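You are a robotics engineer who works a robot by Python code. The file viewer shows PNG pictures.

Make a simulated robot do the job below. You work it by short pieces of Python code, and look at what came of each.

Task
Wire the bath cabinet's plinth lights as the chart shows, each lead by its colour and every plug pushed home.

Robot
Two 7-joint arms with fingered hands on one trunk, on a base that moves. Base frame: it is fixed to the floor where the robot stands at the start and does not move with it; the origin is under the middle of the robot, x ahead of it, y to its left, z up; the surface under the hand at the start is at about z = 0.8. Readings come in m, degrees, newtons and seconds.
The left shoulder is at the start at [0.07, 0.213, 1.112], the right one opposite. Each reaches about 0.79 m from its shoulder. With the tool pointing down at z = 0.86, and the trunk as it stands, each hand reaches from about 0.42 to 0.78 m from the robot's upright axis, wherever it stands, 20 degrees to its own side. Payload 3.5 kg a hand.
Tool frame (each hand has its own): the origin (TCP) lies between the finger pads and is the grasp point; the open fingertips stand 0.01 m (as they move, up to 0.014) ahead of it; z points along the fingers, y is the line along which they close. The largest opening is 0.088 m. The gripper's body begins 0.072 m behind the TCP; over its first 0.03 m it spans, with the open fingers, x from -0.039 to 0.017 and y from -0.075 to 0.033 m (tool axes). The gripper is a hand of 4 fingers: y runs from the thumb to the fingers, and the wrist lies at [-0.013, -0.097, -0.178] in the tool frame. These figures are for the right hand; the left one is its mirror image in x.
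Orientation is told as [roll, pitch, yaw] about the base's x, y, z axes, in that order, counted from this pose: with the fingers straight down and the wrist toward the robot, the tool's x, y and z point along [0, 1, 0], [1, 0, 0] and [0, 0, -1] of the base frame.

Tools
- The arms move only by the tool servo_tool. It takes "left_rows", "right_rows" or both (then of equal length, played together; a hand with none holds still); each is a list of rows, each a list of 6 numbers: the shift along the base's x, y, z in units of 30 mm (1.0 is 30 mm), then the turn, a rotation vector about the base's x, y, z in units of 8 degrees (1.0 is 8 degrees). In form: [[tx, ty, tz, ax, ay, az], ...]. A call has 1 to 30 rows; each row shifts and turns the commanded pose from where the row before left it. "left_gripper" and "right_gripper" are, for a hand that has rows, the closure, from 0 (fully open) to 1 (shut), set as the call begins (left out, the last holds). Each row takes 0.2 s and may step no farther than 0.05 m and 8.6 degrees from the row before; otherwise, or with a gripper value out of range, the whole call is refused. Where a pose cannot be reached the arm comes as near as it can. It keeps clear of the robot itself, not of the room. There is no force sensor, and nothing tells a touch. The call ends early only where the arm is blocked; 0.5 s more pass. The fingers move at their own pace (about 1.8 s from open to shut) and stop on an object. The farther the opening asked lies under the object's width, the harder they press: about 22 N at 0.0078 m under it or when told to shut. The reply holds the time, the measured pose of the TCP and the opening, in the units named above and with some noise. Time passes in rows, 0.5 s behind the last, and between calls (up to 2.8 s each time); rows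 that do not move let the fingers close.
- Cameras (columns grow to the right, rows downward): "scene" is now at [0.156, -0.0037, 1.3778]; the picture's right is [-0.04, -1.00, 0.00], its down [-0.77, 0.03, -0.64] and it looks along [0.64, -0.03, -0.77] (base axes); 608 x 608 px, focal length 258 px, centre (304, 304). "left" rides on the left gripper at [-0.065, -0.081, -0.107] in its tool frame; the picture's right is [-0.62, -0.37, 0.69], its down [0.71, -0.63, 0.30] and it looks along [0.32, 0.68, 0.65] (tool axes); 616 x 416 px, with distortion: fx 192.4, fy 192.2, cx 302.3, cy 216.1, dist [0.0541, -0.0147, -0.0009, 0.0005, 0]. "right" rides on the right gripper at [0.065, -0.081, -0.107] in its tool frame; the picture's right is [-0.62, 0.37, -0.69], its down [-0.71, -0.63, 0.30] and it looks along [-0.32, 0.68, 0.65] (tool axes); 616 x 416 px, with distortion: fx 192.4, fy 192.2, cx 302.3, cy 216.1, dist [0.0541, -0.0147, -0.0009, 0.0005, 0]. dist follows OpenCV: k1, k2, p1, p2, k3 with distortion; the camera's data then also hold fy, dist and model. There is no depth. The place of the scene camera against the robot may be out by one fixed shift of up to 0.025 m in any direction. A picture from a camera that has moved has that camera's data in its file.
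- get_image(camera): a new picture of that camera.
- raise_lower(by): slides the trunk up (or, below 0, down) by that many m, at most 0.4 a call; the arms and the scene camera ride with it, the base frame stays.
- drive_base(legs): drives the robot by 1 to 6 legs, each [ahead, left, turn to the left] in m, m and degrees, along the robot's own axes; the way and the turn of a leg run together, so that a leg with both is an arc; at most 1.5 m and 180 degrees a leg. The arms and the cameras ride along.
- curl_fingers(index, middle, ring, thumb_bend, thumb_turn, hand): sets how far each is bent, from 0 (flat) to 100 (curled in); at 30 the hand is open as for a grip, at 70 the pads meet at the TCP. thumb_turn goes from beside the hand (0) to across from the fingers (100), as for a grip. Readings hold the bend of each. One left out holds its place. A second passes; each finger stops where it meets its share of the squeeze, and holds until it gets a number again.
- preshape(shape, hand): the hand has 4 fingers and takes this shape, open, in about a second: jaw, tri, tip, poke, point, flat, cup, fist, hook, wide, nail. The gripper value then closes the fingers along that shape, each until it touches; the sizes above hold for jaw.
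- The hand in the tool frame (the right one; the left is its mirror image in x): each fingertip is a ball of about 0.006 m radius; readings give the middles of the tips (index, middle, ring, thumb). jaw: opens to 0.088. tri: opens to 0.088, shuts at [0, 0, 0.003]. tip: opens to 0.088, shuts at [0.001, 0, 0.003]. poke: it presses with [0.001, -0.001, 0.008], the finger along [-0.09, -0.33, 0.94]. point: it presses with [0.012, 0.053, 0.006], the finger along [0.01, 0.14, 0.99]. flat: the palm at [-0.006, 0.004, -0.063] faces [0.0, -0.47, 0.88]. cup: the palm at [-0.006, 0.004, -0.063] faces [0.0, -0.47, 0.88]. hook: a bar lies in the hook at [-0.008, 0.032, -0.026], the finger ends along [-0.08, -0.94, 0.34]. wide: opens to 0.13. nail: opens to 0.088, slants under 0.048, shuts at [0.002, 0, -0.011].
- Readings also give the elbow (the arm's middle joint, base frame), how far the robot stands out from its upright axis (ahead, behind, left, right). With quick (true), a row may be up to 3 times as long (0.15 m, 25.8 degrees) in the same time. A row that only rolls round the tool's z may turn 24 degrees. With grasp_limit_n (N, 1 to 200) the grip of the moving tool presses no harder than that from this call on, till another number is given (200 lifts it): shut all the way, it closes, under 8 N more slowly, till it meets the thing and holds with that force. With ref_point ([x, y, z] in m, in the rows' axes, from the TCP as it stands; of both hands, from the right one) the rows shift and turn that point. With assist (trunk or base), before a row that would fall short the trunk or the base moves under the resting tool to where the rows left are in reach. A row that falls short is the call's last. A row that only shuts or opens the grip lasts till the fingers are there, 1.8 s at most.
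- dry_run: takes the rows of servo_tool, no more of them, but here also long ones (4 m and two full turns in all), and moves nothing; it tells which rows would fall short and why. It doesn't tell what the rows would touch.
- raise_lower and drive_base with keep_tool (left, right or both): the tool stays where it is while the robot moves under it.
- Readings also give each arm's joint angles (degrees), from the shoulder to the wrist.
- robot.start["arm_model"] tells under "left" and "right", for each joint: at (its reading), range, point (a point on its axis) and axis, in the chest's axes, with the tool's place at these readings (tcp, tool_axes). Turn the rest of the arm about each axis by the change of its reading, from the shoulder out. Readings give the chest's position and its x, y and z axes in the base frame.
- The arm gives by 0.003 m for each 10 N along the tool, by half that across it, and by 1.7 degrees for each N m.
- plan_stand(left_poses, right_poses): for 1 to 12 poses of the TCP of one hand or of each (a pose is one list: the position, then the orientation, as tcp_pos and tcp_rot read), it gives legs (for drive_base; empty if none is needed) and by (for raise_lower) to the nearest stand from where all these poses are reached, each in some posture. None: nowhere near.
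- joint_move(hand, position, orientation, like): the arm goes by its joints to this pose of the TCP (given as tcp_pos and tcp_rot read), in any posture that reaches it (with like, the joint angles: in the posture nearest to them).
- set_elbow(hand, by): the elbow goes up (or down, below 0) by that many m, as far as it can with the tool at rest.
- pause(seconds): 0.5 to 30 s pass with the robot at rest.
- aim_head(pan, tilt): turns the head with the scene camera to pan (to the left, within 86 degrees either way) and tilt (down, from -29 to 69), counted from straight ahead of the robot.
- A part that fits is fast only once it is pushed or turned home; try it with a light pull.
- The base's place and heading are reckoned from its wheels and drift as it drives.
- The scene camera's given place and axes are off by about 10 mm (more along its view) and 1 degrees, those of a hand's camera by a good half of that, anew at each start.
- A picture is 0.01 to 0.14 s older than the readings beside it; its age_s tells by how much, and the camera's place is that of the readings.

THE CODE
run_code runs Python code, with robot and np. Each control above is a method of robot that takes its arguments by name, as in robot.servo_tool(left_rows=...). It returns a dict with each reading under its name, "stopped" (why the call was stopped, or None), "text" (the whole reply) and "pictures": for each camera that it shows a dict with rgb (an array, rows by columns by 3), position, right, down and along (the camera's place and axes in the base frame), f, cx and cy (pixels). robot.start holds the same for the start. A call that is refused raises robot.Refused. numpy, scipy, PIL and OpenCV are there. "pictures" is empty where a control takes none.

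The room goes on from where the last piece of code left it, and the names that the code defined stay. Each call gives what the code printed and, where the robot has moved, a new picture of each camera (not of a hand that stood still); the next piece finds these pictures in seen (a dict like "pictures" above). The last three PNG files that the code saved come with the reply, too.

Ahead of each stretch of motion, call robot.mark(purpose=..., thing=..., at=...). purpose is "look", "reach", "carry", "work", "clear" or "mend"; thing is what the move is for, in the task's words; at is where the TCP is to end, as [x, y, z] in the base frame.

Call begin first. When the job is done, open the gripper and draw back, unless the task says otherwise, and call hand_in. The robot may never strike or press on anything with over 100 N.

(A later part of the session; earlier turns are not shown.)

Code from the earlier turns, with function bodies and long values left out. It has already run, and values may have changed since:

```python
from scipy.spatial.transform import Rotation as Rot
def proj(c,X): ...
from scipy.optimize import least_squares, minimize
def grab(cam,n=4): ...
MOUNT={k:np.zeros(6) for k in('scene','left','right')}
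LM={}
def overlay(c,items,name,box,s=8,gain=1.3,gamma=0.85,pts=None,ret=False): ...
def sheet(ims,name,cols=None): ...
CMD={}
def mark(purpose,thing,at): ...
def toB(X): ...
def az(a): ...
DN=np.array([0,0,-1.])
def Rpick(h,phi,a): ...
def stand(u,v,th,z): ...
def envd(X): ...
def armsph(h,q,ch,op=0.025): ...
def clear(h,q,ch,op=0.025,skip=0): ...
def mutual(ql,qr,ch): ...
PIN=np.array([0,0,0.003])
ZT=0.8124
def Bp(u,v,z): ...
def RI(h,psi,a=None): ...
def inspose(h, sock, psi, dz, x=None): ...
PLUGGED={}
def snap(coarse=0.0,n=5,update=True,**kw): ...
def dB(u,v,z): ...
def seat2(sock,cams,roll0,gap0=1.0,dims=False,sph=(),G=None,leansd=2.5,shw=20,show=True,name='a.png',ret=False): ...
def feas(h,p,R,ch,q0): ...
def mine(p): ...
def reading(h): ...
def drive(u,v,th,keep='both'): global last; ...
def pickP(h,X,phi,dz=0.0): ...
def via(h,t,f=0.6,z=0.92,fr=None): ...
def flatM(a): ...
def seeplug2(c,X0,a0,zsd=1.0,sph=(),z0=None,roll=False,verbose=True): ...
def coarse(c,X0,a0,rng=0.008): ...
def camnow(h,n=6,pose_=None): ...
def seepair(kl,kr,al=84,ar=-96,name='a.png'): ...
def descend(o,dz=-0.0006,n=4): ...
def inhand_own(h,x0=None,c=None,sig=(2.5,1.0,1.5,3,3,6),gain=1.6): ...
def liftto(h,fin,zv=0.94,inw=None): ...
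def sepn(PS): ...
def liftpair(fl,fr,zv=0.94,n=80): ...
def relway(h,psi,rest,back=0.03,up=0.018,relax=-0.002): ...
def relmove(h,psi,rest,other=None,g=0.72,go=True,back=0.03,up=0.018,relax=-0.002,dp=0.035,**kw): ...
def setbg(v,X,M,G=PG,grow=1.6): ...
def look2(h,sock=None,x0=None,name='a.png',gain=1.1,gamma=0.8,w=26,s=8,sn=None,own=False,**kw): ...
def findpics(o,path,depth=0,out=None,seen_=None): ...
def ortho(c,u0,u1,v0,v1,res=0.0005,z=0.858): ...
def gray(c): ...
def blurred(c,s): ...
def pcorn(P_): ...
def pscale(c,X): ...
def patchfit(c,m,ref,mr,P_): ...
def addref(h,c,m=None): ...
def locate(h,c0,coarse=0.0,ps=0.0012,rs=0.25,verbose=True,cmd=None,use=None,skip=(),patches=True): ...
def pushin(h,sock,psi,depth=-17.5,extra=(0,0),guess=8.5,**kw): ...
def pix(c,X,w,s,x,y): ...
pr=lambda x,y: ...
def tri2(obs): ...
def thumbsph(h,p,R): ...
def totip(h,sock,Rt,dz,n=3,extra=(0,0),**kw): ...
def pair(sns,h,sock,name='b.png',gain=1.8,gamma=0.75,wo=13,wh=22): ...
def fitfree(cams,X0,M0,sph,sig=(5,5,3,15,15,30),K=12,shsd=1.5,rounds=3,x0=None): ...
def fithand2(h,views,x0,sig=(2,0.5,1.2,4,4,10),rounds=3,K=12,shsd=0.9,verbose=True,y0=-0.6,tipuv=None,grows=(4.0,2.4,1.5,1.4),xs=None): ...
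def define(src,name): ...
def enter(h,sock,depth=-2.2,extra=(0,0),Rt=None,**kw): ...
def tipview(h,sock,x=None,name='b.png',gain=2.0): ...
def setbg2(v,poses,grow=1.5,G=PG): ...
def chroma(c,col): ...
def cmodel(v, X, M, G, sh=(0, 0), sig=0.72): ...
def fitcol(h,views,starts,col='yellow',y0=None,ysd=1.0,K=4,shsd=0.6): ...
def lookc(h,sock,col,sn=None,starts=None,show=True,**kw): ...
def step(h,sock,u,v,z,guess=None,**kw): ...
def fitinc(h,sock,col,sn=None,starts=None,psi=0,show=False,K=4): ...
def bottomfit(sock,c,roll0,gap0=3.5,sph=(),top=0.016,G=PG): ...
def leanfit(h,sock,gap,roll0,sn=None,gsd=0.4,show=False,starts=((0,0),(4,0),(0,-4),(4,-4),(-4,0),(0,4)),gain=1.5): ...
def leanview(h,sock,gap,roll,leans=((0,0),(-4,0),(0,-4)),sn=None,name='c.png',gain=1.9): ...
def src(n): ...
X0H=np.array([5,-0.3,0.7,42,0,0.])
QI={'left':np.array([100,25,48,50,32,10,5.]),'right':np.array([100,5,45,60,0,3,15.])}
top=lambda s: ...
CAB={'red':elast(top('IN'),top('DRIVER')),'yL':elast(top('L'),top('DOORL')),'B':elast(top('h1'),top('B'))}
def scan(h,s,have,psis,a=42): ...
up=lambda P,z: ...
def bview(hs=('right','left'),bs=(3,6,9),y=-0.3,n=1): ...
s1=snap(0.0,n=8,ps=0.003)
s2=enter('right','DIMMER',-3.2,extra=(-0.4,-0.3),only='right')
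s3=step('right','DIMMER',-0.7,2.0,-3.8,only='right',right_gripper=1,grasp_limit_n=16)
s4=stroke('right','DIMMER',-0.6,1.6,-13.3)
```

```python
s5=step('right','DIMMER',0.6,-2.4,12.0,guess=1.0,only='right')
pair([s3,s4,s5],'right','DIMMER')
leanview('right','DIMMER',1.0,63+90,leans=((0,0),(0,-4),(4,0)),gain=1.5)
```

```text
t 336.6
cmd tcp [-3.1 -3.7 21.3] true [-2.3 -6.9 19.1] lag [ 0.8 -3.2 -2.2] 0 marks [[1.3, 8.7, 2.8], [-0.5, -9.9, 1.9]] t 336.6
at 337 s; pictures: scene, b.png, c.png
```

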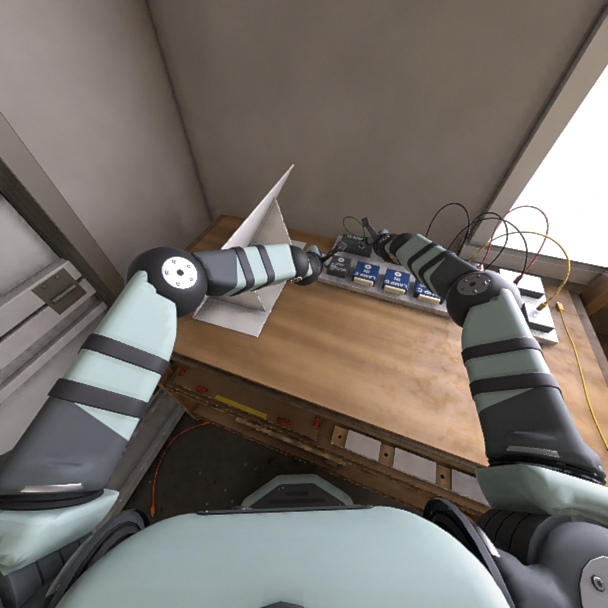

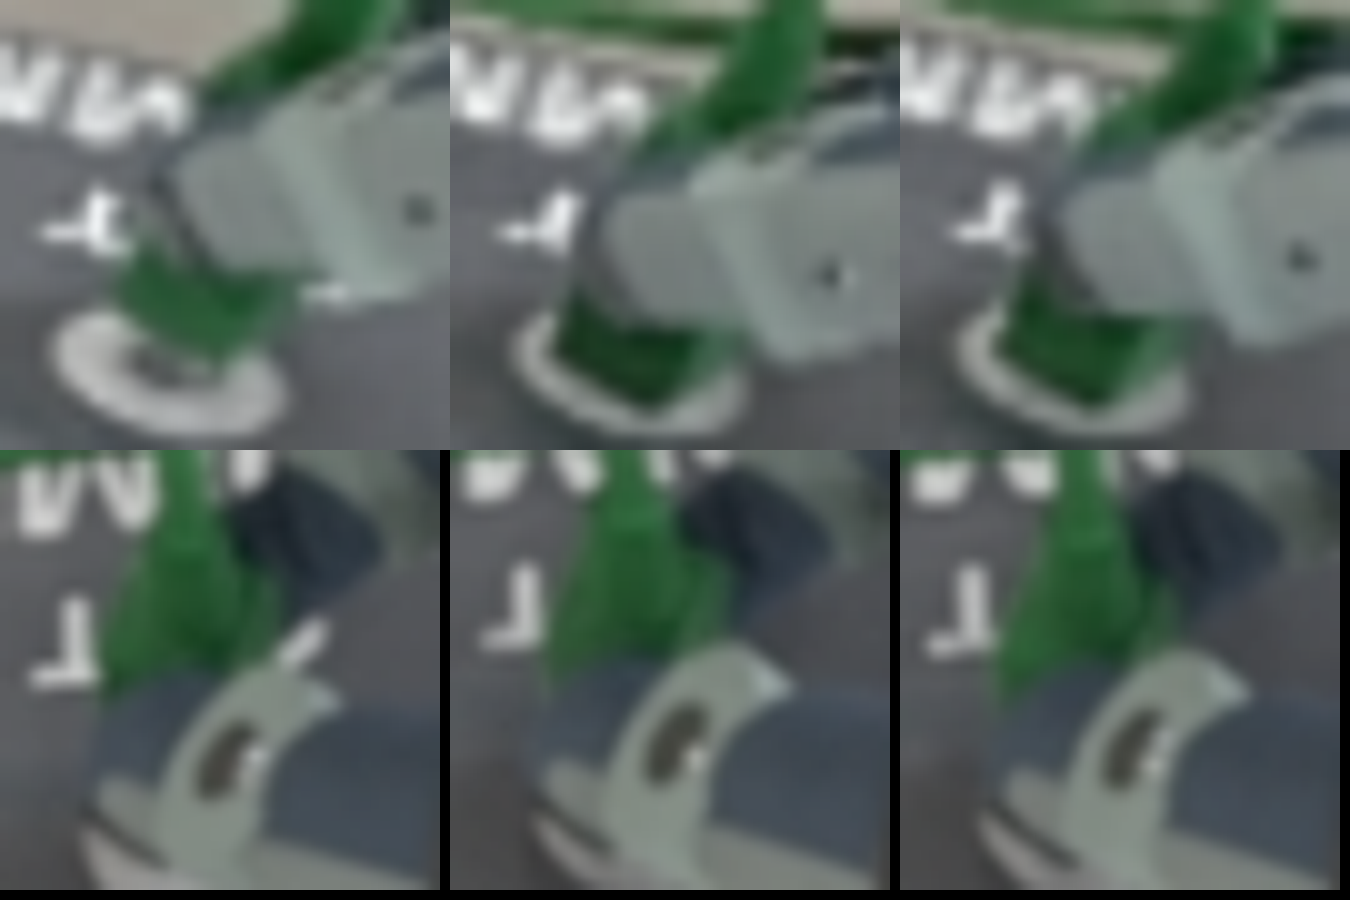

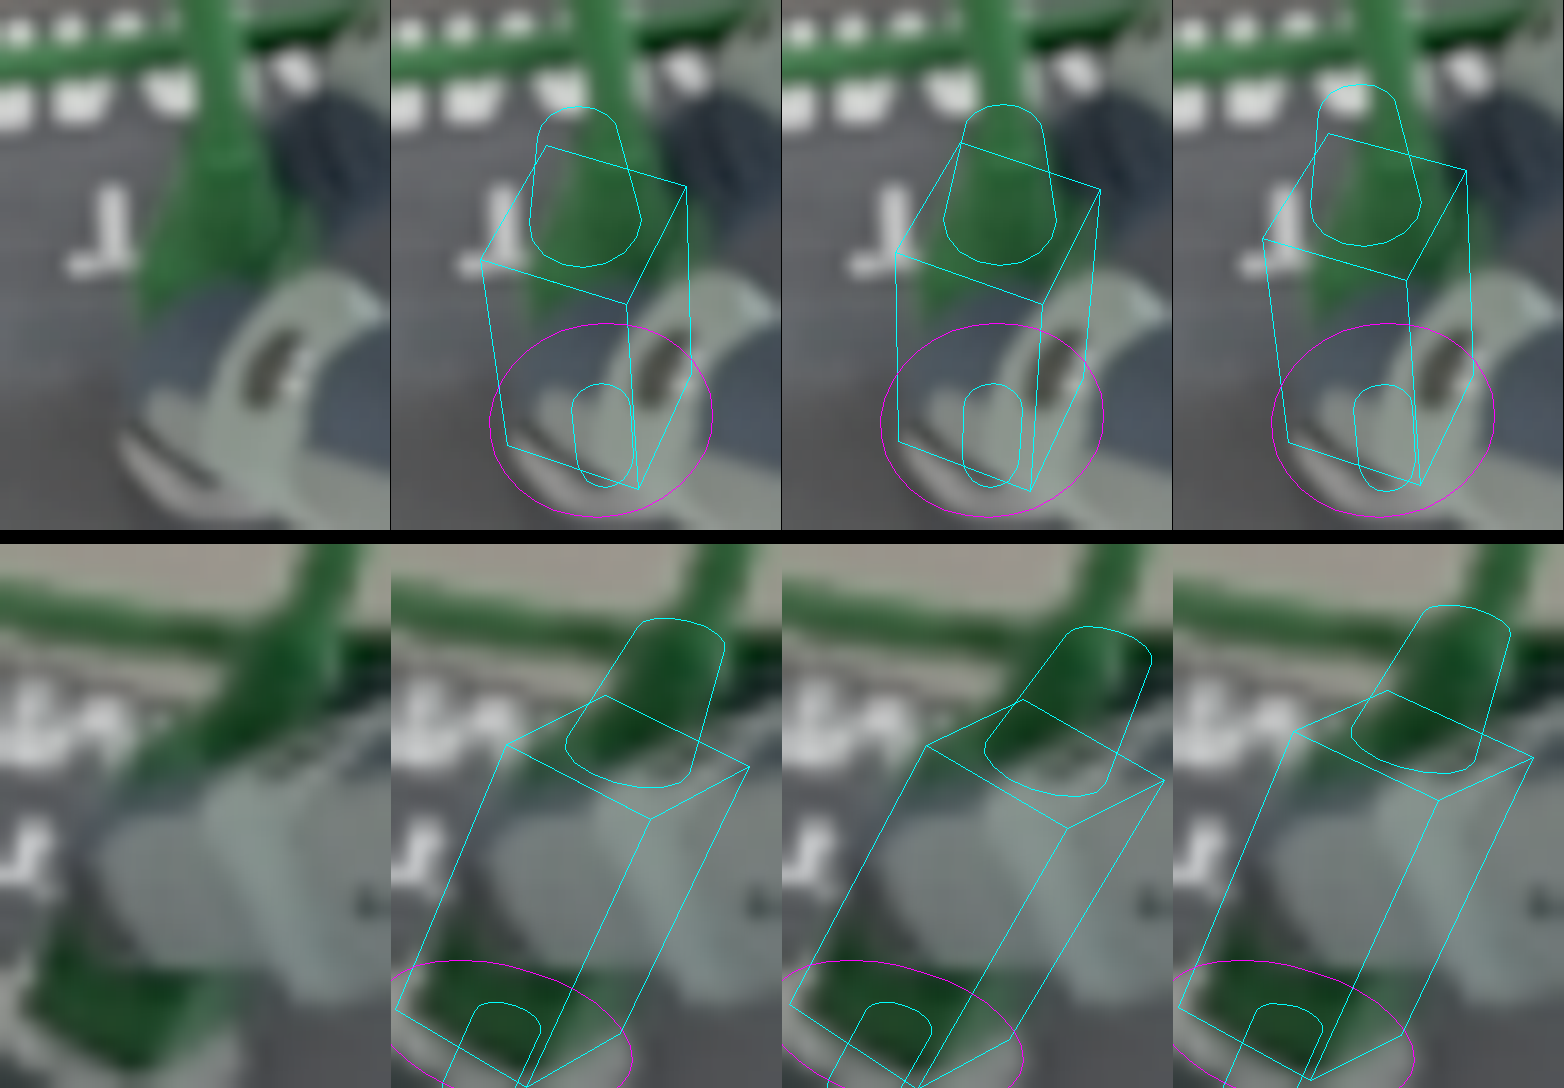

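```python
CMD['right']=(CMD['right'][0]+dB(0,1.8,0),CMD['right'][1])
PLUGGED['DIMMER']='green'
OR=(Bp(0.93,0.15,0.935),RI('right',58))
mark('clear','green plug in DIMMER',OR[0])
PS=relmove('right',63,[OR],back=0.035,up=0.016,relax=-0.001,only='right',dp=0.03)
sn=snap(0.006,n=8,ps=0.004)
seat2('DIMMER',[sn['left']['c'],sn['right']['c']],63+90)
```

```text
right rows 8 ikerr [0.    0.001] clear (0.014, 'mods', 7, 1) end (0.068, 'mods', 7) q [123, 51, 44, 105, 35, 35, 24] min [93, 17, 44, 38, 19, 6, 17] max [123, 51, 49, 105, 35, 35, 24]
right cables (0.058, 'Ci', 9, 3)
mutual (0.066, 0)
every row is in reach
left cmd B [0.914  0.3382 0.8958] read-cmd [-0.7 -0.8  0.2] rot [-0.1  0.   0. ] tips [[-0.5, 17.9, 3.2], [0.4, -19.5, 2.9]] q [105, -8, 48, 62, 27, 18, 33]
right cmd B [0.93  0.15  0.935] read-cmd [-0.4 -1.1  0.5] rot [-0.3 -0.2  0. ] tips [[0.7, 18.3, 3.2], [0.9, -18.2, 2.0]] q [121, 53, 47, 106, 36, 36, 23]
t 339.8
left loc d [-0.1 -0.4  0.1] [ 0.    0.02 -0.04] sd [0.4  0.36 0.64] R et rt dn-1 dn+1 en-1 en+1 dimmerm dimmerc rms 0.09
right loc d [-0.6 -0.9  1.4] [-0.19 -0.01 -0.  ] sd [0.31 0.38 0.5 ] DOORR E R et rt h3t dn+1 en-1 en+1 dimmern-1 dimmern+1 hubn-1 rms 0.12
DIMMER gap 0.80 lean u 0.9 v 0.3 roll 158 sd [0.13 0.45 0.14] shift [ 0.07 -0.01  0.63  0.05  0.03  0.71] {} cost 1360
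at 340 s; pictures: scene, right, a.png
```

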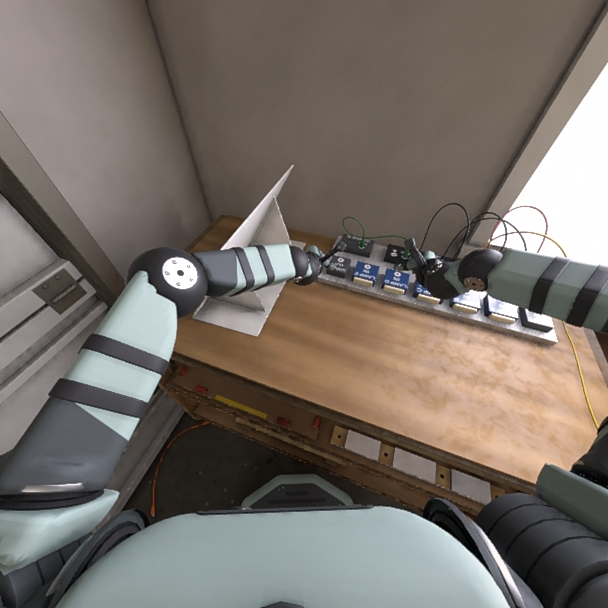

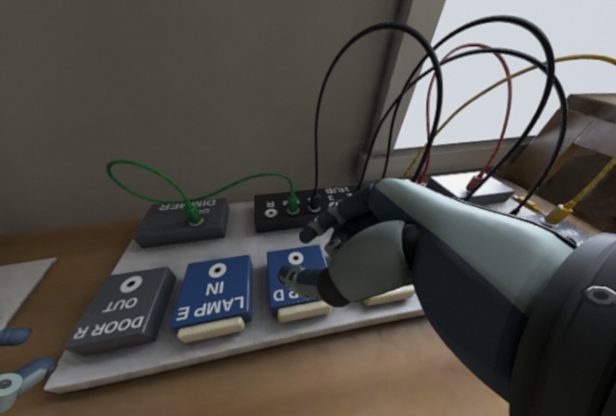

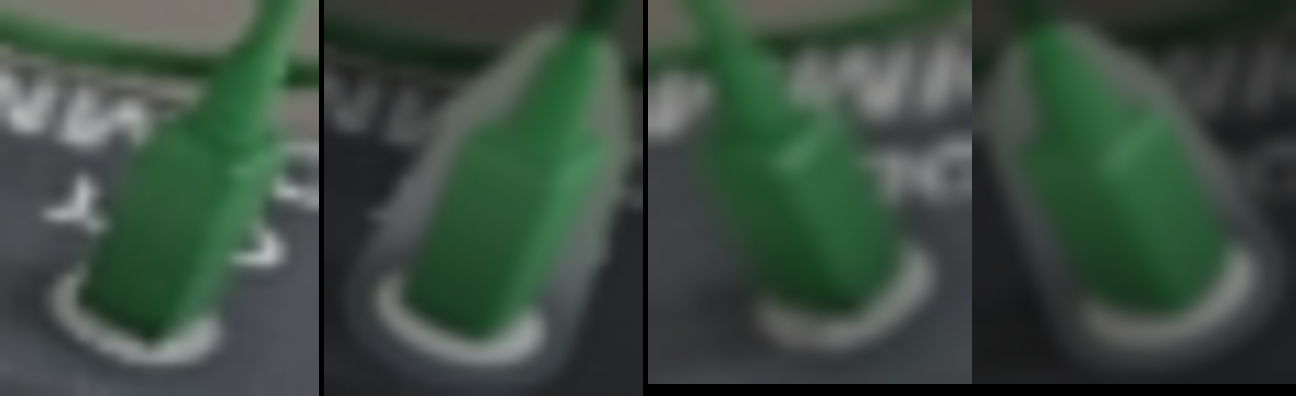

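```python
addref('left',sn['left']['c'],sn['left']['m']);addref('right',sn['right']['c'],sn['right']['m'])
cl=sn['left']['c'];cr=sn['right']['c'];cs=grab('scene',6)
overlay(cl,[],'a.png',(330,70,616,270),5,gain=2.0,gamma=0.7)
overlay(cr,[],'b.png',(90,130,340,250),6,gain=2.0,gamma=0.7)
print(toB(cl['position']),toB(cr['position']))
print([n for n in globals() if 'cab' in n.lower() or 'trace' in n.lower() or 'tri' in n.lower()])
```

```text
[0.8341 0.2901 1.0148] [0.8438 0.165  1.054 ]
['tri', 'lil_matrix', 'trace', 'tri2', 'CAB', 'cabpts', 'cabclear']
at 340 s; pictures: a.png, b.png
```

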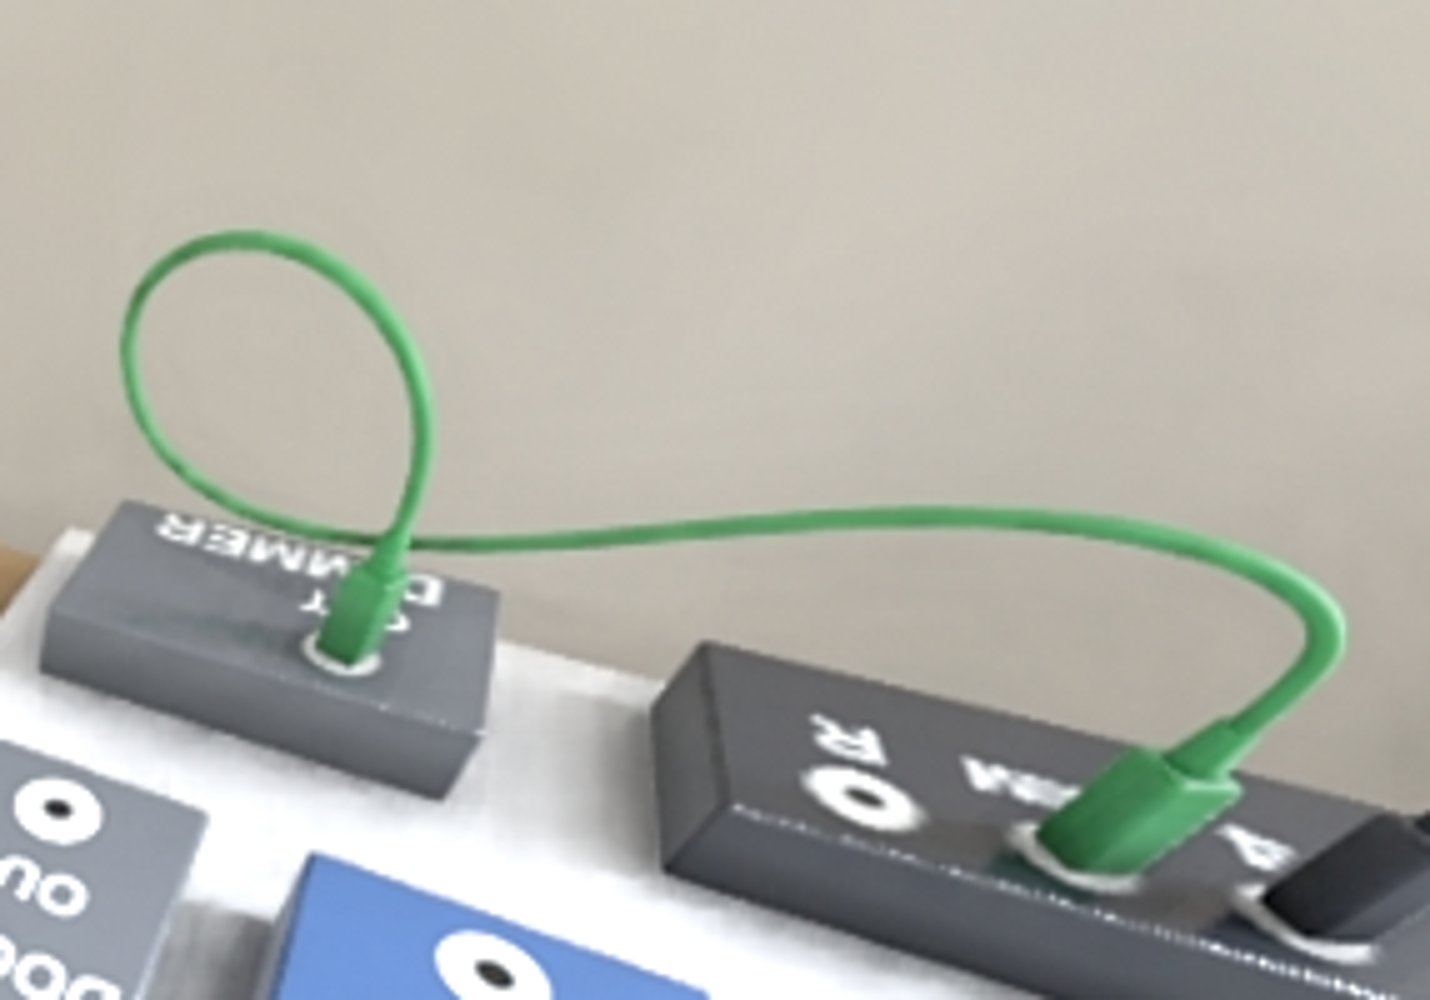

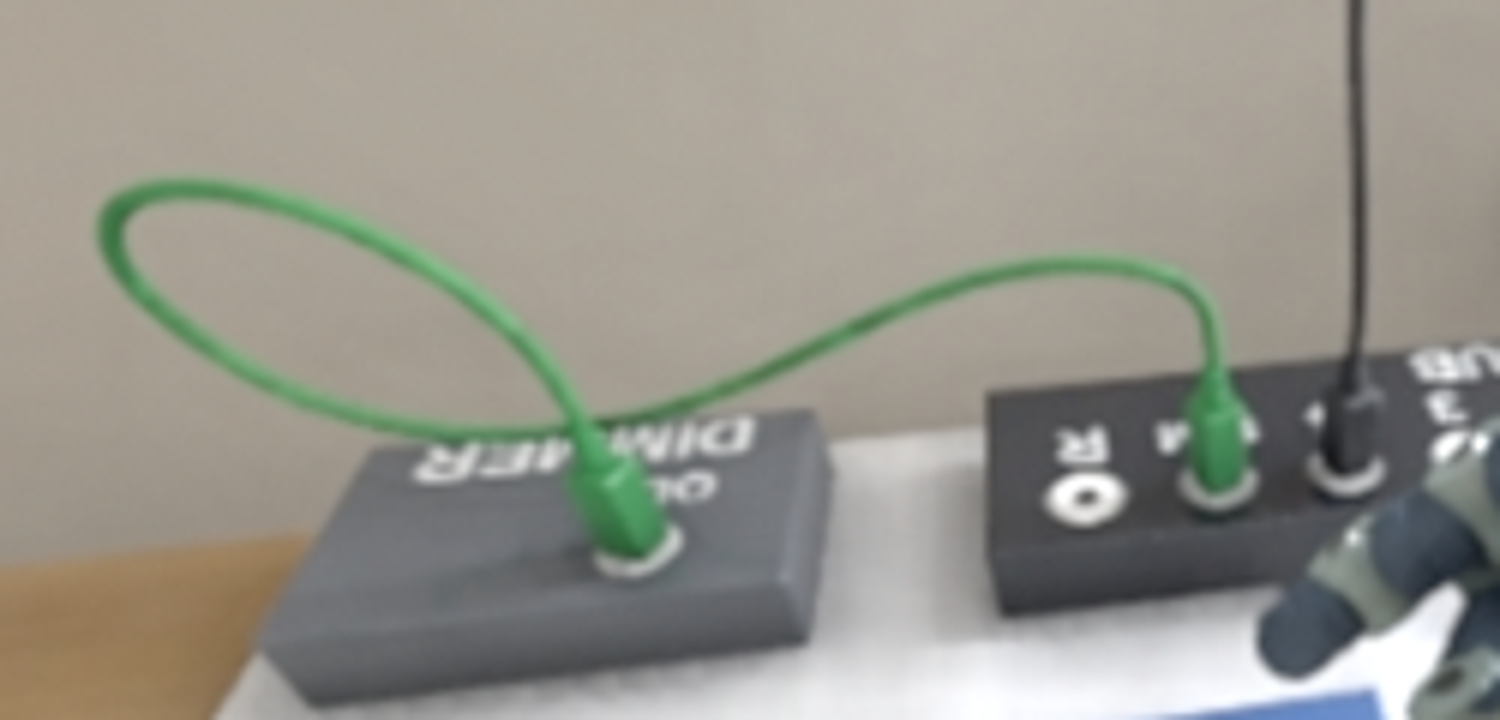

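```python
from scipy.spatial import cKDTree
from scipy.interpolate import splprep,splev
def poly2(pts,box,s):
    a=(np.array(pts,float)+.5)/s-.5+np.array(box[:2]);t,_=splprep(a.T,s=0,k=3);return np.array(splev(np.linspace(0,1,400),t)).T
pl=poly2([(1240,722),(1300,675),(1327,630),(1290,578),(1200,545),(1050,520),(900,517),(700,530),(500,543),(380,538),(270,515),(180,465),(130,380),(140,300),(190,252),(250,240),(330,268),(400,345),(423,430),(410,510),(398,540)],(330,70),5)
pr=poly2([(1215,375),(1210,320),(1185,283),(1100,263),(1000,275),(880,315),(760,375),(650,415),(520,437),(400,425),(270,385),(160,315),(112,240),(135,198),(200,188),(320,215),(450,280),(535,355),(585,425)],(90,130),6)
def fitcable(P0,P1,X0,views,L=0.39,wb_=3.0):
    n=len(X0)-1;T=[(c,cKDTree(p),p) for c,p in views]
    def f(x):
        X=np.vstack([P0,x.reshape(-1,3),P1]);d=np.diff(X,axis=0);o=[(np.linalg.norm(d,axis=1)-L/n)*600,(np.diff(np.vstack([[0,0,L/n],d,[0,0,-L/n]]),axis=0)*wb_*60).ravel()]
        Y=np.vstack([X,(X[1:]+X[:-1])/2])
        for c,t,p in T:
            uv=proj(c,Y);o.append(t.query(uv)[0])
            U=proj(c,np.vstack([X[:-1]+d*k for k in np.arange(0,1,0.1)]));o.append(np.maximum(cKDTree(U).query(p[::10])[0]-0.8,0)*0.7)
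        return np.concatenate(o)
    s=least_squares(f,X0[1:-1].ravel(),x_scale=0.002,max_nfev=80);X=np.vstack([P0,s.x.reshape(-1,3),P1]);print('cost',round(s.cost,1),'len',np.linalg.norm(np.diff(X,axis=0),axis=1).sum().round(3));return X
ini=np.array([Bp(*q) for q in[(1.07,.135,.892),(1.072,.14,.915),(1.08,.17,.922),(1.09,.22,.90),(1.10,.275,.875),(1.10,.32,.88),(1.085,.345,.92),(1.07,.32,.955),(1.068,.285,.93),(1.07,.275,.892)]])
t,_=splprep(ini.T,s=0,k=3);X0=np.array(splev(np.linspace(0,1,29),t)).T
Xg=fitcable(LM['DIM']+[0,0,0.034],LM['DIMMER']+[0,0,0.034],X0,[(cl,pl),(cr,pr)],L=0.385)
print(toB(Xg).round(3)[::2])
sheet([overlay(cl,[proj(cl,Xg)],'',(330,70,616,270),3,gain=2.0,gamma=0.7,ret=True),overlay(cr,[proj(cr,Xg)],'',(90,100,376,300),3,gain=2.0,gamma=0.7,ret=True)],'a.png')
CAB['g']=Xg
scan('left','R',[],[-20,-30,-40,-50,-60,-70])
scan('right','R',[],[-10,0,10,20,30,40,50,60])
scan('left','DOORR',[],[-20,-30,-40,-50,-60])
scan('right','DOORR',[],[20,30,45,60,75])
```

```text
cost 30.2 len 0.4
[[1.07  0.135 0.892]
 [1.071 0.142 0.919]
 [1.078 0.17  0.921]
 [1.084 0.197 0.912]
 [1.09  0.222 0.898]
 [1.094 0.246 0.886]
 [1.094 0.272 0.879]
 [1.093 0.299 0.878]
 [1.095 0.327 0.885]
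 [1.094 0.347 0.905]
 [1.09  0.347 0.932]
 [1.082 0.326 0.948]
 [1.077 0.298 0.941]
 [1.072 0.278 0.919]
 [1.071 0.275 0.892]]
left R [] a 42 -20:10g2 -30:6g2 -40:1g2 -50:-3g2 -60:-7g2 -70:-7g2
right R [] a 42 -10:10g0 0:7g2 10:3g2 20:-1g2 30:-5g2 40:-7g2 50:-9g16 60:-6g16
left DOORR [] a 42 -20:88g1 -30:88g0 -40:86g0 -50:84g0 -60:82g0
right DOORR [] a 42 20:79g0 30:78g0 45:74g2 60:68g2 75:61g4
at 340 s; pictures: a.png
```

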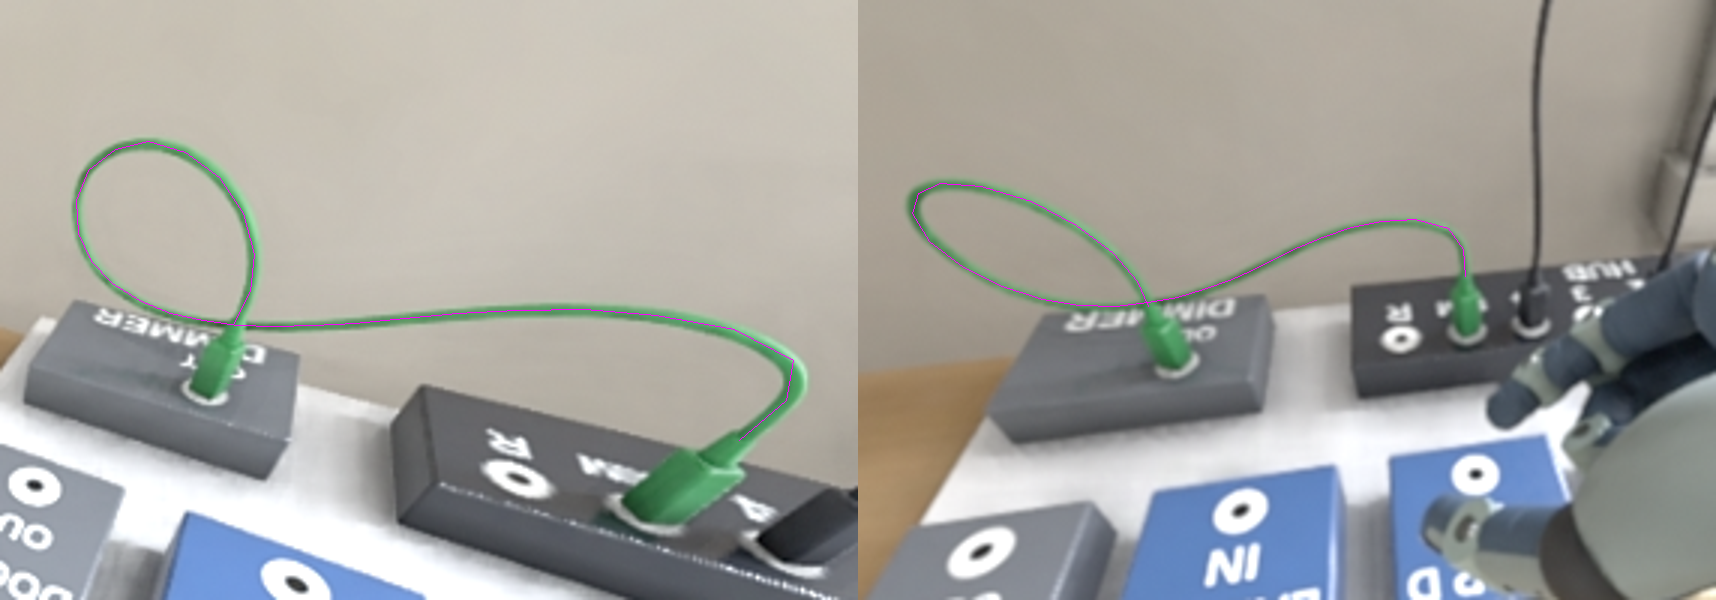

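```python
insgrid('right','R',[-10,0,10,20],[0.14,0.22,0.3,0.38,0.46,0.54],[-50,-40,-30,-20,-10,0,10])
insgrid('left','DOORR',[-30,-45,-60],[0.0,0.08,0.14,0.22,0.3],[-30,-20,-10,0,10,20])
insgrid('left','R',[-20,-30,-40],[-0.1,0.0,0.08,0.14,0.22],[-30,-20,-10,0,10,20])
```

```text
right R psis [-10, 0, 10, 20]
     th               -50               -40               -30               -20               -10                 0                10
v  0.14 |   .   .   .   . |   .   .   .   . |   .   .   .   . |   .   .   .   . |   .   .   .   . |   .   .   .   . |   .   .   .   .
v  0.22 |   .   .   .   . |   .   .   .   . |   .   .   .   . |   .   .   .   . |   .   .   .   . |   .   .   .   . |   .   .   .   .
v  0.30 |   .   .   .   . |   .   .   .   . |   .   .   .   . |   .   .   .   . |   .   .   .   . |   .   .   .   . |   .   .   .  13
v  0.38 |   .   .   .   . |   .   .   .   . |   .   .   .   . |   .   .   .   . |   .   .   .   . |   .   .   .   . |   .   .  13  27
v  0.46 |   .   .   .   . |   .   .   .   . |   .   .   .   . |   .   .   .   . |   .   .   .   . |   .   .   .   . |   .   .  13  29
v  0.54 |   .   .   .   . |   .   .   .   . |   .   .   .   . |   .   .   .   . |   .   .   .   . |   .   .   .   . |   .   .  10  15
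left DOORR psis [-30, -45, -60]
     th           -30           -20           -10             0            10            20
v  0.00 |  31  48  42 |  52  58  62 |  59  64  59 |  56  58  45 |  37  38   . |   .   .   .
v  0.08 |  40  49  54 |  52  55  61 |  50  63  67 |  48  54  55 |  30  35  34 |   7   .   .
v  0.14 |  43  46  52 |  43  53  58 |  42  62  67 |  40  47  50 |  22  29  30 |   .   .   .
v  0.22 |  33  45  48 |  31  54  56 |  33  53  58 |  28  37  41 |  14  19  21 |   .   .   .
v  0.30 |  21  44  49 |  22  44  59 |  28  41  47 |  13  24  30 |   .   3   8 |   .   .   .
left R psis [-20, -30, -40]
     th           -30           -20           -10             0            10            20
v -0.10 |  49  59  61 |  48  54  53 |  28  35  34 |   .   .   . |   .   .   . |   .   .   .
v  0.00 |  38  51  59 |  38  49  57 |  14  33  38 |   .   .   . |   .   .   . |   .   .   .
v  0.08 |  30  42  54 |  33  42  53 |   9  12  29 |   .   .   . |   .   .   . |   .   .   .
v  0.14 |  26  36  48 |  12  35  44 |   .   .  10 |   .   .   . |   .   .   . |   .   .   .
v  0.22 |  11  32  42 |   .  10  21 |   .   .   . |   .   .   . |   .   .   . |   .   .   .
at 340 s; pictures: none, as the robot has not moved
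```

```python
insgrid('right','R',[0,10,20],[0.1,0.18,0.24,0.3,0.36],[10,20,30,40,50])
res=[]
for st in((0.24,0.30,20),(0.24,0.24,25),(0.24,0.30,28),(0.24,0.18,32),(0.24,0.36,15),(0.24,0.24,35)):
  ch=stand(*st,1.095)
  for ps in(5,15):
    P_=inspose('right','R',ps,-0.008,X0H);ok,q,mg=feas('right',*P_,ch,QI['right'])
    if not ok: continue
    best=[]
    for u in(0.76,0.82,0.88):
      for v in(0.32,0.36,0.40):
        for hl in(-25,-45,-65):
            Pl=(Bp(u,v,0.92),RI('left',hl));okl,ql,ml=feas('left',*Pl,ch,np.array(last['left_joint angles']))
            if not okl or ml<6: continue
            cl=clear('left',ql,ch,op=0.012)[0];mu=mutual(ql,q,ch)
            if cl<0.02 or mu<0.025: continue
            best.append((u,v,hl,int(ml),cl,mu))
    print(st,ps,int(mg),q.round(0),best[-6:])
```

```text
right R psis [0, 10, 20]
     th            10            20            30            40            50
v  0.10 |   .   .   . |   .   .   . |   .   .  16 |  15  19  29 |  21  19  26
v  0.18 |   .   .   . |   .   .  13 |  15  16  29 |  23  23  30 |  20  23  34
v  0.24 |   .   .   . |   .  15  30 |  19  27  34 |  22  26  35 |  22  30  38
v  0.30 |   .   .  13 |  16  23  38 |  27  29  39 |  22  32  42 |  26  33  31
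v  0.36 |   .  13  24 |  17  34  44 |  24  36  44 |  28  39  42 |  29  31  27
(0.24, 0.3, 20) 5 17 [ 88.   0.  -3.  19.  49. -23.  83.] [(0.76, 0.4, -45, 22, 0.023, 0.063)]
(0.24, 0.3, 20) 15 33 [98. 15. 32. 40. 51. 12. 60.] [(0.76, 0.32, -45, 7, 0.093, 0.047), (0.76, 0.32, -65, 20, 0.029, 0.076), (0.76, 0.36, -45, 14, 0.061, 0.079), (0.76, 0.4, -45, 22, 0.023, 0.114), (0.82, 0.36, -45, 13, 0.033, 0.051)]
(0.24, 0.24, 25) 5 18 [ 88.  -1. -10.  20.  50. -28.  90.] [(0.76, 0.32, -65, 24, 0.031, 0.035), (0.76, 0.36, -45, 20, 0.061, 0.041), (0.76, 0.4, -25, 11, 0.034, 0.045), (0.76, 0.4, -45, 27, 0.023, 0.077)]
(0.24, 0.24, 25) 15 28 [98. 14. 32. 40. 55. 11. 64.] [(0.76, 0.32, -65, 24, 0.031, 0.086), (0.76, 0.36, -45, 20, 0.061, 0.089), (0.76, 0.4, -25, 11, 0.034, 0.091), (0.76, 0.4, -45, 27, 0.023, 0.123), (0.82, 0.36, -45, 17, 0.038, 0.058), (0.82, 0.4, -25, 10, 0.034, 0.06)]
(0.24, 0.3, 28) 5 29 [101.  16.  13.  45.  55.  -0.  81.] [(0.76, 0.32, -65, 12, 0.032, 0.048), (0.76, 0.36, -45, 8, 0.061, 0.05), (0.76, 0.4, -45, 15, 0.023, 0.082)]
(0.24, 0.3, 28) 15 34 [107.  26.  23.  58.  50.  16.  69.] [(0.76, 0.32, -65, 12, 0.032, 0.092), (0.76, 0.36, -45, 8, 0.061, 0.094), (0.76, 0.4, -45, 15, 0.023, 0.126)]
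(0.24, 0.18, 32) 5 19 [ 88.   1. -10.  22.  53. -31.  92.] [(0.76, 0.36, -45, 23, 0.061, 0.054), (0.76, 0.36, -65, 30, 0.022, 0.08), (0.76, 0.4, -25, 16, 0.034, 0.056), (0.76, 0.4, -45, 28, 0.023, 0.088), (0.82, 0.36, -45, 16, 0.04, 0.028), (0.82, 0.4, -25, 11, 0.034, 0.033)]
(0.24, 0.18, 32) 15 27 [100.  12.  19.  43.  56.   3.  77.] [(0.76, 0.4, -25, 16, 0.034, 0.09), (0.76, 0.4, -45, 28, 0.023, 0.123), (0.82, 0.36, -25, 6, 0.071, 0.025), (0.82, 0.36, -45, 16, 0.04, 0.057), (0.82, 0.4, -25, 11, 0.034, 0.056), (0.88, 0.36, -45, 8, 0.029, 0.026)]
(0.24, 0.36, 15) 5 16 [ 87.   1.  -9.  18.  42. -25.  86.] [(0.76, 0.4, -45, 14, 0.023, 0.046)]
(0.24, 0.36, 15) 15 34 [96. 15. 34. 36. 46. 11. 53.] [(0.76, 0.32, -65, 16, 0.031, 0.057), (0.76, 0.36, -45, 7, 0.061, 0.063), (0.76, 0.4, -45, 14, 0.023, 0.098), (0.82, 0.36, -45, 8, 0.031, 0.041)]
(0.24, 0.24, 35) 5 24 [102.  19.  15.  47.  60.   1.  83.] [(0.76, 0.32, -65, 13, 0.038, 0.066), (0.76, 0.36, -45, 11, 0.061, 0.067), (0.76, 0.36, -65, 19, 0.02, 0.095), (0.76, 0.4, -45, 17, 0.023, 0.097), (0.82, 0.36, -45, 6, 0.04, 0.032)]
(0.24, 0.24, 35) 15 29 [108.  28.  22.  61.  55.  16.  75.] [(0.76, 0.32, -65, 13, 0.038, 0.105), (0.76, 0.36, -45, 11, 0.061, 0.106), (0.76, 0.36, -65, 19, 0.02, 0.132), (0.76, 0.4, -45, 17, 0.023, 0.135), (0.82, 0.36, -45, 6, 0.04, 0.068)]
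at 340 s; pictures: none, as the robot has not moved
```

```python
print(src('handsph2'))
for a in(42,):
    scan('left','h3',['yR'],[-10,-20,-30,-40,-50,-57,-65],a)
    scan('right','h3',['yR'],[0,10,20,30,40,50,57,65],a)
    scan('left','h3',[],[-10,-20,-30,-40,-50,-57,-65],a)
    scan('left','D',['yR'],[-10,-20,-30,-45,-60,-75],a)
    scan('right','D',['yR'],[10,20,30,45,60,75],a)
    scan('left','Co',['yR','D'],[-10,-20,-30,-45,-60],a)
    scan('right','Co',['yR','D'],[0,10,20,30,45,60],a)
    scan('left','E',['yR','D'],[-10,-20,-30,-45,-60],a)
    scan('right','E',['yR','D'],[10,20,30,45,60],a)
for k in CAB: print(k,toB(CAB[k][[0,7,14,21,-1]]).round(3).tolist())
```

```text
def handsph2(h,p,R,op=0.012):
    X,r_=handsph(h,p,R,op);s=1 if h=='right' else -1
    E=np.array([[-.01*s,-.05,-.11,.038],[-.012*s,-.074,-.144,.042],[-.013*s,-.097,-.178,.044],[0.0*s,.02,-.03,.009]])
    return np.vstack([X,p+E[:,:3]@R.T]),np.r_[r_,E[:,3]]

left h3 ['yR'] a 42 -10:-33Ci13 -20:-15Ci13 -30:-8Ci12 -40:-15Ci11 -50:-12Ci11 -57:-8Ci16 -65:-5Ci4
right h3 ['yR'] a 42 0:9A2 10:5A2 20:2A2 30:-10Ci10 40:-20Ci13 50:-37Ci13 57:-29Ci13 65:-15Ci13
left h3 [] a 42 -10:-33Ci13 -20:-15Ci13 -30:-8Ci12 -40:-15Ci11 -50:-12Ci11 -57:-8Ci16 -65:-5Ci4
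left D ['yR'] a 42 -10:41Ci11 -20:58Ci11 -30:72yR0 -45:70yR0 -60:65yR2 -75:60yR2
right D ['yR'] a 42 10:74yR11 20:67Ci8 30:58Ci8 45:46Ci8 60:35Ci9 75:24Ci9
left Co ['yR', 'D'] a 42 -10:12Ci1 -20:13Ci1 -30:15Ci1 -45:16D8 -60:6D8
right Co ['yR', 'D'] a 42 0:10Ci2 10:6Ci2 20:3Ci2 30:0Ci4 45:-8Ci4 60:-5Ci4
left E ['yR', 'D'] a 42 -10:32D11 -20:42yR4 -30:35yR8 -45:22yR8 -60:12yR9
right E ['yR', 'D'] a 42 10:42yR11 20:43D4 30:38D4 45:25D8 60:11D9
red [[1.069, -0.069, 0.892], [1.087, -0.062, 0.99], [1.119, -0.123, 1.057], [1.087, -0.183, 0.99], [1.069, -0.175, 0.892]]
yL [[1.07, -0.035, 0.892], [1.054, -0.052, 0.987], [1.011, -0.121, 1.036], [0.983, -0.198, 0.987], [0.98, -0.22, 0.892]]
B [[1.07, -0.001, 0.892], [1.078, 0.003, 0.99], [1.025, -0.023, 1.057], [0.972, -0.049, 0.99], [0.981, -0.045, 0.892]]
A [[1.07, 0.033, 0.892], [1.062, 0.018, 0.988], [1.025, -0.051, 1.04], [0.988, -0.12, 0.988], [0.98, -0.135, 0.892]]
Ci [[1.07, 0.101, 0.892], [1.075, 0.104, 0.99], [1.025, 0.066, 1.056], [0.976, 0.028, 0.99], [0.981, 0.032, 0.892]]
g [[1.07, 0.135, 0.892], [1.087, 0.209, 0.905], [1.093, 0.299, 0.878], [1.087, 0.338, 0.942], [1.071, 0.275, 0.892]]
at 340 s; pictures: none, as the robot has not moved
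```

```python
def revP(X,phi,a,dz=0.0,h='left'):
    # pinch from the pin's side; phi = pin azimuth in B
    f=phi-180-6.4;R=Rpick(h,f,a);ax=np.cross(R[:,1],[0,0,1.]);R=Rot.from_rotvec(ax/np.linalg.norm(ax)*np.radians(2.5)).as_matrix()@R
    return np.r_[X[:2],ZT+0.006+dz]-R@PIN,R
Xn=Bp(0.62,-0.33,0.8184)
q00=np.array([110,10,30,100,40,15,0.])
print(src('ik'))
for a in(0,15,30):
  for st in((0.22,-0.05,-45),(0.22,-0.15,-35),(0.15,-0.2,-30),(0.22,-0.2,-45),(0.15,-0.1,-45),(0.2,-0.3,-20),(0.15,-0.3,-30)):
    ch=stand(*st,1.095);q=q00.copy();o_=[]
    for X,phi in((Xn,180),(Bp(0.60,-0.15,0),160),(Bp(0.60,0.0,0),140),(Bp(0.61,0.12,0),125),(Bp(0.62,0.2,0),115)):
        ok,q,mg=feas('left',*revP(X,phi,a),ch,q);o_.append(int(mg) if ok else '.')
    print(a,st,o_,q.round(0))
```

```text
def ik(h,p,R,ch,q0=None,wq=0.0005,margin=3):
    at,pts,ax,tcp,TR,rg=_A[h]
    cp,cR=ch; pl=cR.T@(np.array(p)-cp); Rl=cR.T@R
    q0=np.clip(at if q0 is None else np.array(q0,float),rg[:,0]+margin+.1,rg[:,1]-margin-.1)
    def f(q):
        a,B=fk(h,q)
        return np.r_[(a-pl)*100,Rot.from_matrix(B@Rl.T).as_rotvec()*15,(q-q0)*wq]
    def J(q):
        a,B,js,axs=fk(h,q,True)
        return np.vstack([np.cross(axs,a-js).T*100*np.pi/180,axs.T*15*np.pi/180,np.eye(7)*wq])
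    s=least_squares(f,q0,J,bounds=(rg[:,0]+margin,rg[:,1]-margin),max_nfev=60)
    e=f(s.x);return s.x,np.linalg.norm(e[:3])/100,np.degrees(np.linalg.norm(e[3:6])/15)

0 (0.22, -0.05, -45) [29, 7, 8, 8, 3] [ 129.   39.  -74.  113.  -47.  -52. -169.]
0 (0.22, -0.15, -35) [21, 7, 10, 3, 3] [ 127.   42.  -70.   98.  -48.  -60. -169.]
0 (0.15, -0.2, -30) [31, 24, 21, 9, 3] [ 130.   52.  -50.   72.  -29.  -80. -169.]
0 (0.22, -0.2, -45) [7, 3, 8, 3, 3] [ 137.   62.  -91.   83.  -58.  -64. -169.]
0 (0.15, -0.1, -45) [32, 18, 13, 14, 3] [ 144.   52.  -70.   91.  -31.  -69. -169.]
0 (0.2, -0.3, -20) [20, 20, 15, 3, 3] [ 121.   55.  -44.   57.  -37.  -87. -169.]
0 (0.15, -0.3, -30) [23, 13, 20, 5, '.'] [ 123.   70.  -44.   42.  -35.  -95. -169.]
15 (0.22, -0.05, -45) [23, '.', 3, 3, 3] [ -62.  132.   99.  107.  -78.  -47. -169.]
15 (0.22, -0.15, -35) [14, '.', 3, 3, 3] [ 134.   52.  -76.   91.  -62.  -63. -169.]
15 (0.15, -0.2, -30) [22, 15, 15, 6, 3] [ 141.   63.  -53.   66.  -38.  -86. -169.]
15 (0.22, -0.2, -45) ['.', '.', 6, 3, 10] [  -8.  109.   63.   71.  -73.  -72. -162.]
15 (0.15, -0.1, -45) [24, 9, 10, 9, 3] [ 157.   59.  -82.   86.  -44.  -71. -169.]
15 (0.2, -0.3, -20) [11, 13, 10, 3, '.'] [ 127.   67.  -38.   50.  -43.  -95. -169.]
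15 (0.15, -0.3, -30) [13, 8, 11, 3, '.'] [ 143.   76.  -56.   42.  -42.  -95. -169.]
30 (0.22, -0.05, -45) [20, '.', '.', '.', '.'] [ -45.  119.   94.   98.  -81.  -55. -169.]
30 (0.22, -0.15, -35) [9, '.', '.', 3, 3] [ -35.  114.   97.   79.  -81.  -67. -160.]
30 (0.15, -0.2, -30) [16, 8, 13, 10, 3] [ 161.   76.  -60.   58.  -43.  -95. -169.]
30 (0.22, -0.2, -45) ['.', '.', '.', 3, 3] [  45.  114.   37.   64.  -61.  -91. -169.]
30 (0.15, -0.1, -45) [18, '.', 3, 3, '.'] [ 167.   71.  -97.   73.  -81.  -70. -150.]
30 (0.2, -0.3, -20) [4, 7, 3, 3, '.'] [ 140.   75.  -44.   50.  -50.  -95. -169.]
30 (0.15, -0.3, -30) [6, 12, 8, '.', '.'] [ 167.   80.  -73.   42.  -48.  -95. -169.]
at 340 s; pictures: none, as the robot has not moved
```

```python
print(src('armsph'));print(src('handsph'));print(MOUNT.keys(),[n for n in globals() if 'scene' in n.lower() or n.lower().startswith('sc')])
def tilt(yaw,pitch,roll):
    # tool down, y toward az(yaw) in B; pitch: hand leans toward az(yaw+90) (deg), roll: hand leans toward the index side
    y=az(yaw-6.4);R=np.array([np.cross(y,DN),y,DN]).T
    R=Rot.from_rotvec(y*np.radians(-pitch)).as_matrix()@R
    return Rot.from_rotvec(az(yaw+90-6.4)*np.radians(roll)).as_matrix()@R
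def tP(X,yaw,pitch,roll,dz=0.0):
    R=tilt(yaw,pitch,roll);return np.r_[X[:2],ZT+0.0065+dz+0.009*abs(np.sin(np.radians(roll)))]-R@PIN,R
R=tilt(90,20,10);print(toB(-R[:,2]).round(2),toB(R[:,1]).round(2))
```

```text
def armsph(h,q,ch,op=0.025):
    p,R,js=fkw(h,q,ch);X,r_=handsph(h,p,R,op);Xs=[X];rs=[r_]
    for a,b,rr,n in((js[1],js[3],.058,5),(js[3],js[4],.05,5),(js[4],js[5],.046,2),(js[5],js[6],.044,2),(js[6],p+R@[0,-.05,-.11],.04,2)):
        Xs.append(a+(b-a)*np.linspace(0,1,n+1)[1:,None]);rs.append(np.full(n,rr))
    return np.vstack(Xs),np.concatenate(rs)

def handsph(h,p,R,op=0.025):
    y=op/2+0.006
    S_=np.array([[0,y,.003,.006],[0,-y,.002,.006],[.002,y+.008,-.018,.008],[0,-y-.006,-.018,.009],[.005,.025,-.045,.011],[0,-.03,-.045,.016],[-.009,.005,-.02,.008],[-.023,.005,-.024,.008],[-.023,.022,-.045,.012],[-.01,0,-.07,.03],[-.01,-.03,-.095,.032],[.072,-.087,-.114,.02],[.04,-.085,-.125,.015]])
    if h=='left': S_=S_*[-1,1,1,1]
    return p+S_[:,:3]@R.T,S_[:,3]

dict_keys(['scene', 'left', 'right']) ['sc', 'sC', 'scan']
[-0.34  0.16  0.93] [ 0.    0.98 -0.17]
at 340 s; pictures: none, as the robot has not moved
```

```python
q00=np.array([110,30,30,100,40,15,60.])
res=[]
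for st in((0.2,-0.15,10),(0.15,-0.2,10),(0.2,-0.25,20),(0.12,-0.25,20),(0.1,-0.15,0),(0.2,-0.35,25),(0.1,-0.35,25)):
  ch=stand(*st,1.095)
  for yaw in(90,75):
    for pitch in(0,20,35,45):
      for roll in(0,10):
        ok,q,mg=feas('right',*tP(Xn,yaw,pitch,roll),ch,q00)
        if not ok: continue
        X,r_=armsph('right',q,ch,0.03);D=envd(X)['nbr']-r_
        ok2,q2,mg2=feas('right',*tP(Bp(0.62,0.17,0),yaw-75,pitch,roll),ch,q)
        res.append((round(D.min(),3),int(D.argmin()),st,yaw,pitch,roll,int(mg),int(mg2) if ok2 else None,q.round(0).tolist()))
for r in sorted(res,key=lambda r:-r[0]):
    if r[6]>10 and r[0]>-0.012: print(r)
```

```text
(np.float64(0.018), 25, (0.1, -0.15, 0), 75, 45, 10, 23, None, [122.0, 35.0, 22.0, 121.0, -1.0, 30.0, -124.0])
(np.float64(0.018), 25, (0.1, -0.35, 25), 75, 45, 10, 15, None, [121.0, 25.0, 32.0, 129.0, 36.0, 50.0, -73.0])
(np.float64(0.004), 24, (0.1, -0.15, 0), 75, 35, 10, 27, None, [125.0, 32.0, 22.0, 116.0, 4.0, 17.0, -112.0])
(np.float64(0.004), 24, (0.1, -0.35, 25), 75, 35, 10, 17, None, [126.0, 27.0, 27.0, 126.0, 27.0, 36.0, -75.0])
(np.float64(0.002), 26, (0.1, -0.15, 0), 75, 45, 0, 24, None, [122.0, 28.0, 5.0, 119.0, -30.0, 29.0, -126.0])
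(np.float64(0.002), 26, (0.1, -0.35, 25), 75, 45, 0, 12, None, [123.0, 26.0, 17.0, 132.0, 2.0, 59.0, -91.0])
(np.float64(-0.002), 25, (0.15, -0.2, 10), 75, 20, 10, 17, None, [130.0, 46.0, 27.0, 127.0, 23.0, 13.0, -99.0])
(np.float64(-0.002), 25, (0.12, -0.25, 20), 75, 20, 10, 17, None, [136.0, 44.0, 16.0, 127.0, 17.0, 15.0, -91.0])
(np.float64(-0.002), 25, (0.1, -0.15, 0), 75, 20, 10, 37, None, [129.0, 18.0, 9.0, 107.0, -8.0, -3.0, -93.0])
(np.float64(-0.002), 25, (0.1, -0.35, 25), 75, 20, 10, 23, None, [130.0, 29.0, 22.0, 120.0, 18.0, 15.0, -74.0])
(np.float64(-0.011), 25, (0.2, -0.15, 10), 90, 0, 10, 23, None, [141.0, 40.0, 4.0, 121.0, 7.0, -21.0, -105.0])
(np.float64(-0.011), 25, (0.15, -0.2, 10), 90, 0, 10, 34, None, [132.0, 30.0, 11.0, 109.0, 2.0, -24.0, -96.0])
(np.float64(-0.011), 25, (0.2, -0.25, 20), 90, 0, 10, 16, None, [136.0, 53.0, 22.0, 128.0, 26.0, -8.0, -97.0])
(np.float64(-0.011), 25, (0.12, -0.25, 20), 90, 0, 10, 34, None, [135.0, 32.0, 4.0, 110.0, -2.0, -22.0, -90.0])
(np.float64(-0.011), 25, (0.1, -0.15, 0), 90, 0, 10, 32, None, [121.0, 11.0, 2.0, 84.0, -25.0, -39.0, -83.0])
(np.float64(-0.011), 25, (0.2, -0.35, 25), 90, 0, 10, 17, None, [129.0, 40.0, 29.0, 126.0, 21.0, -2.0, -81.0])
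(np.float64(-0.011), 25, (0.1, -0.35, 25), 90, 0, 10, 40, None, [130.0, 25.0, 10.0, 104.0, -3.0, -20.0, -78.0])
at 340 s; pictures: none, as the robot has not moved
```

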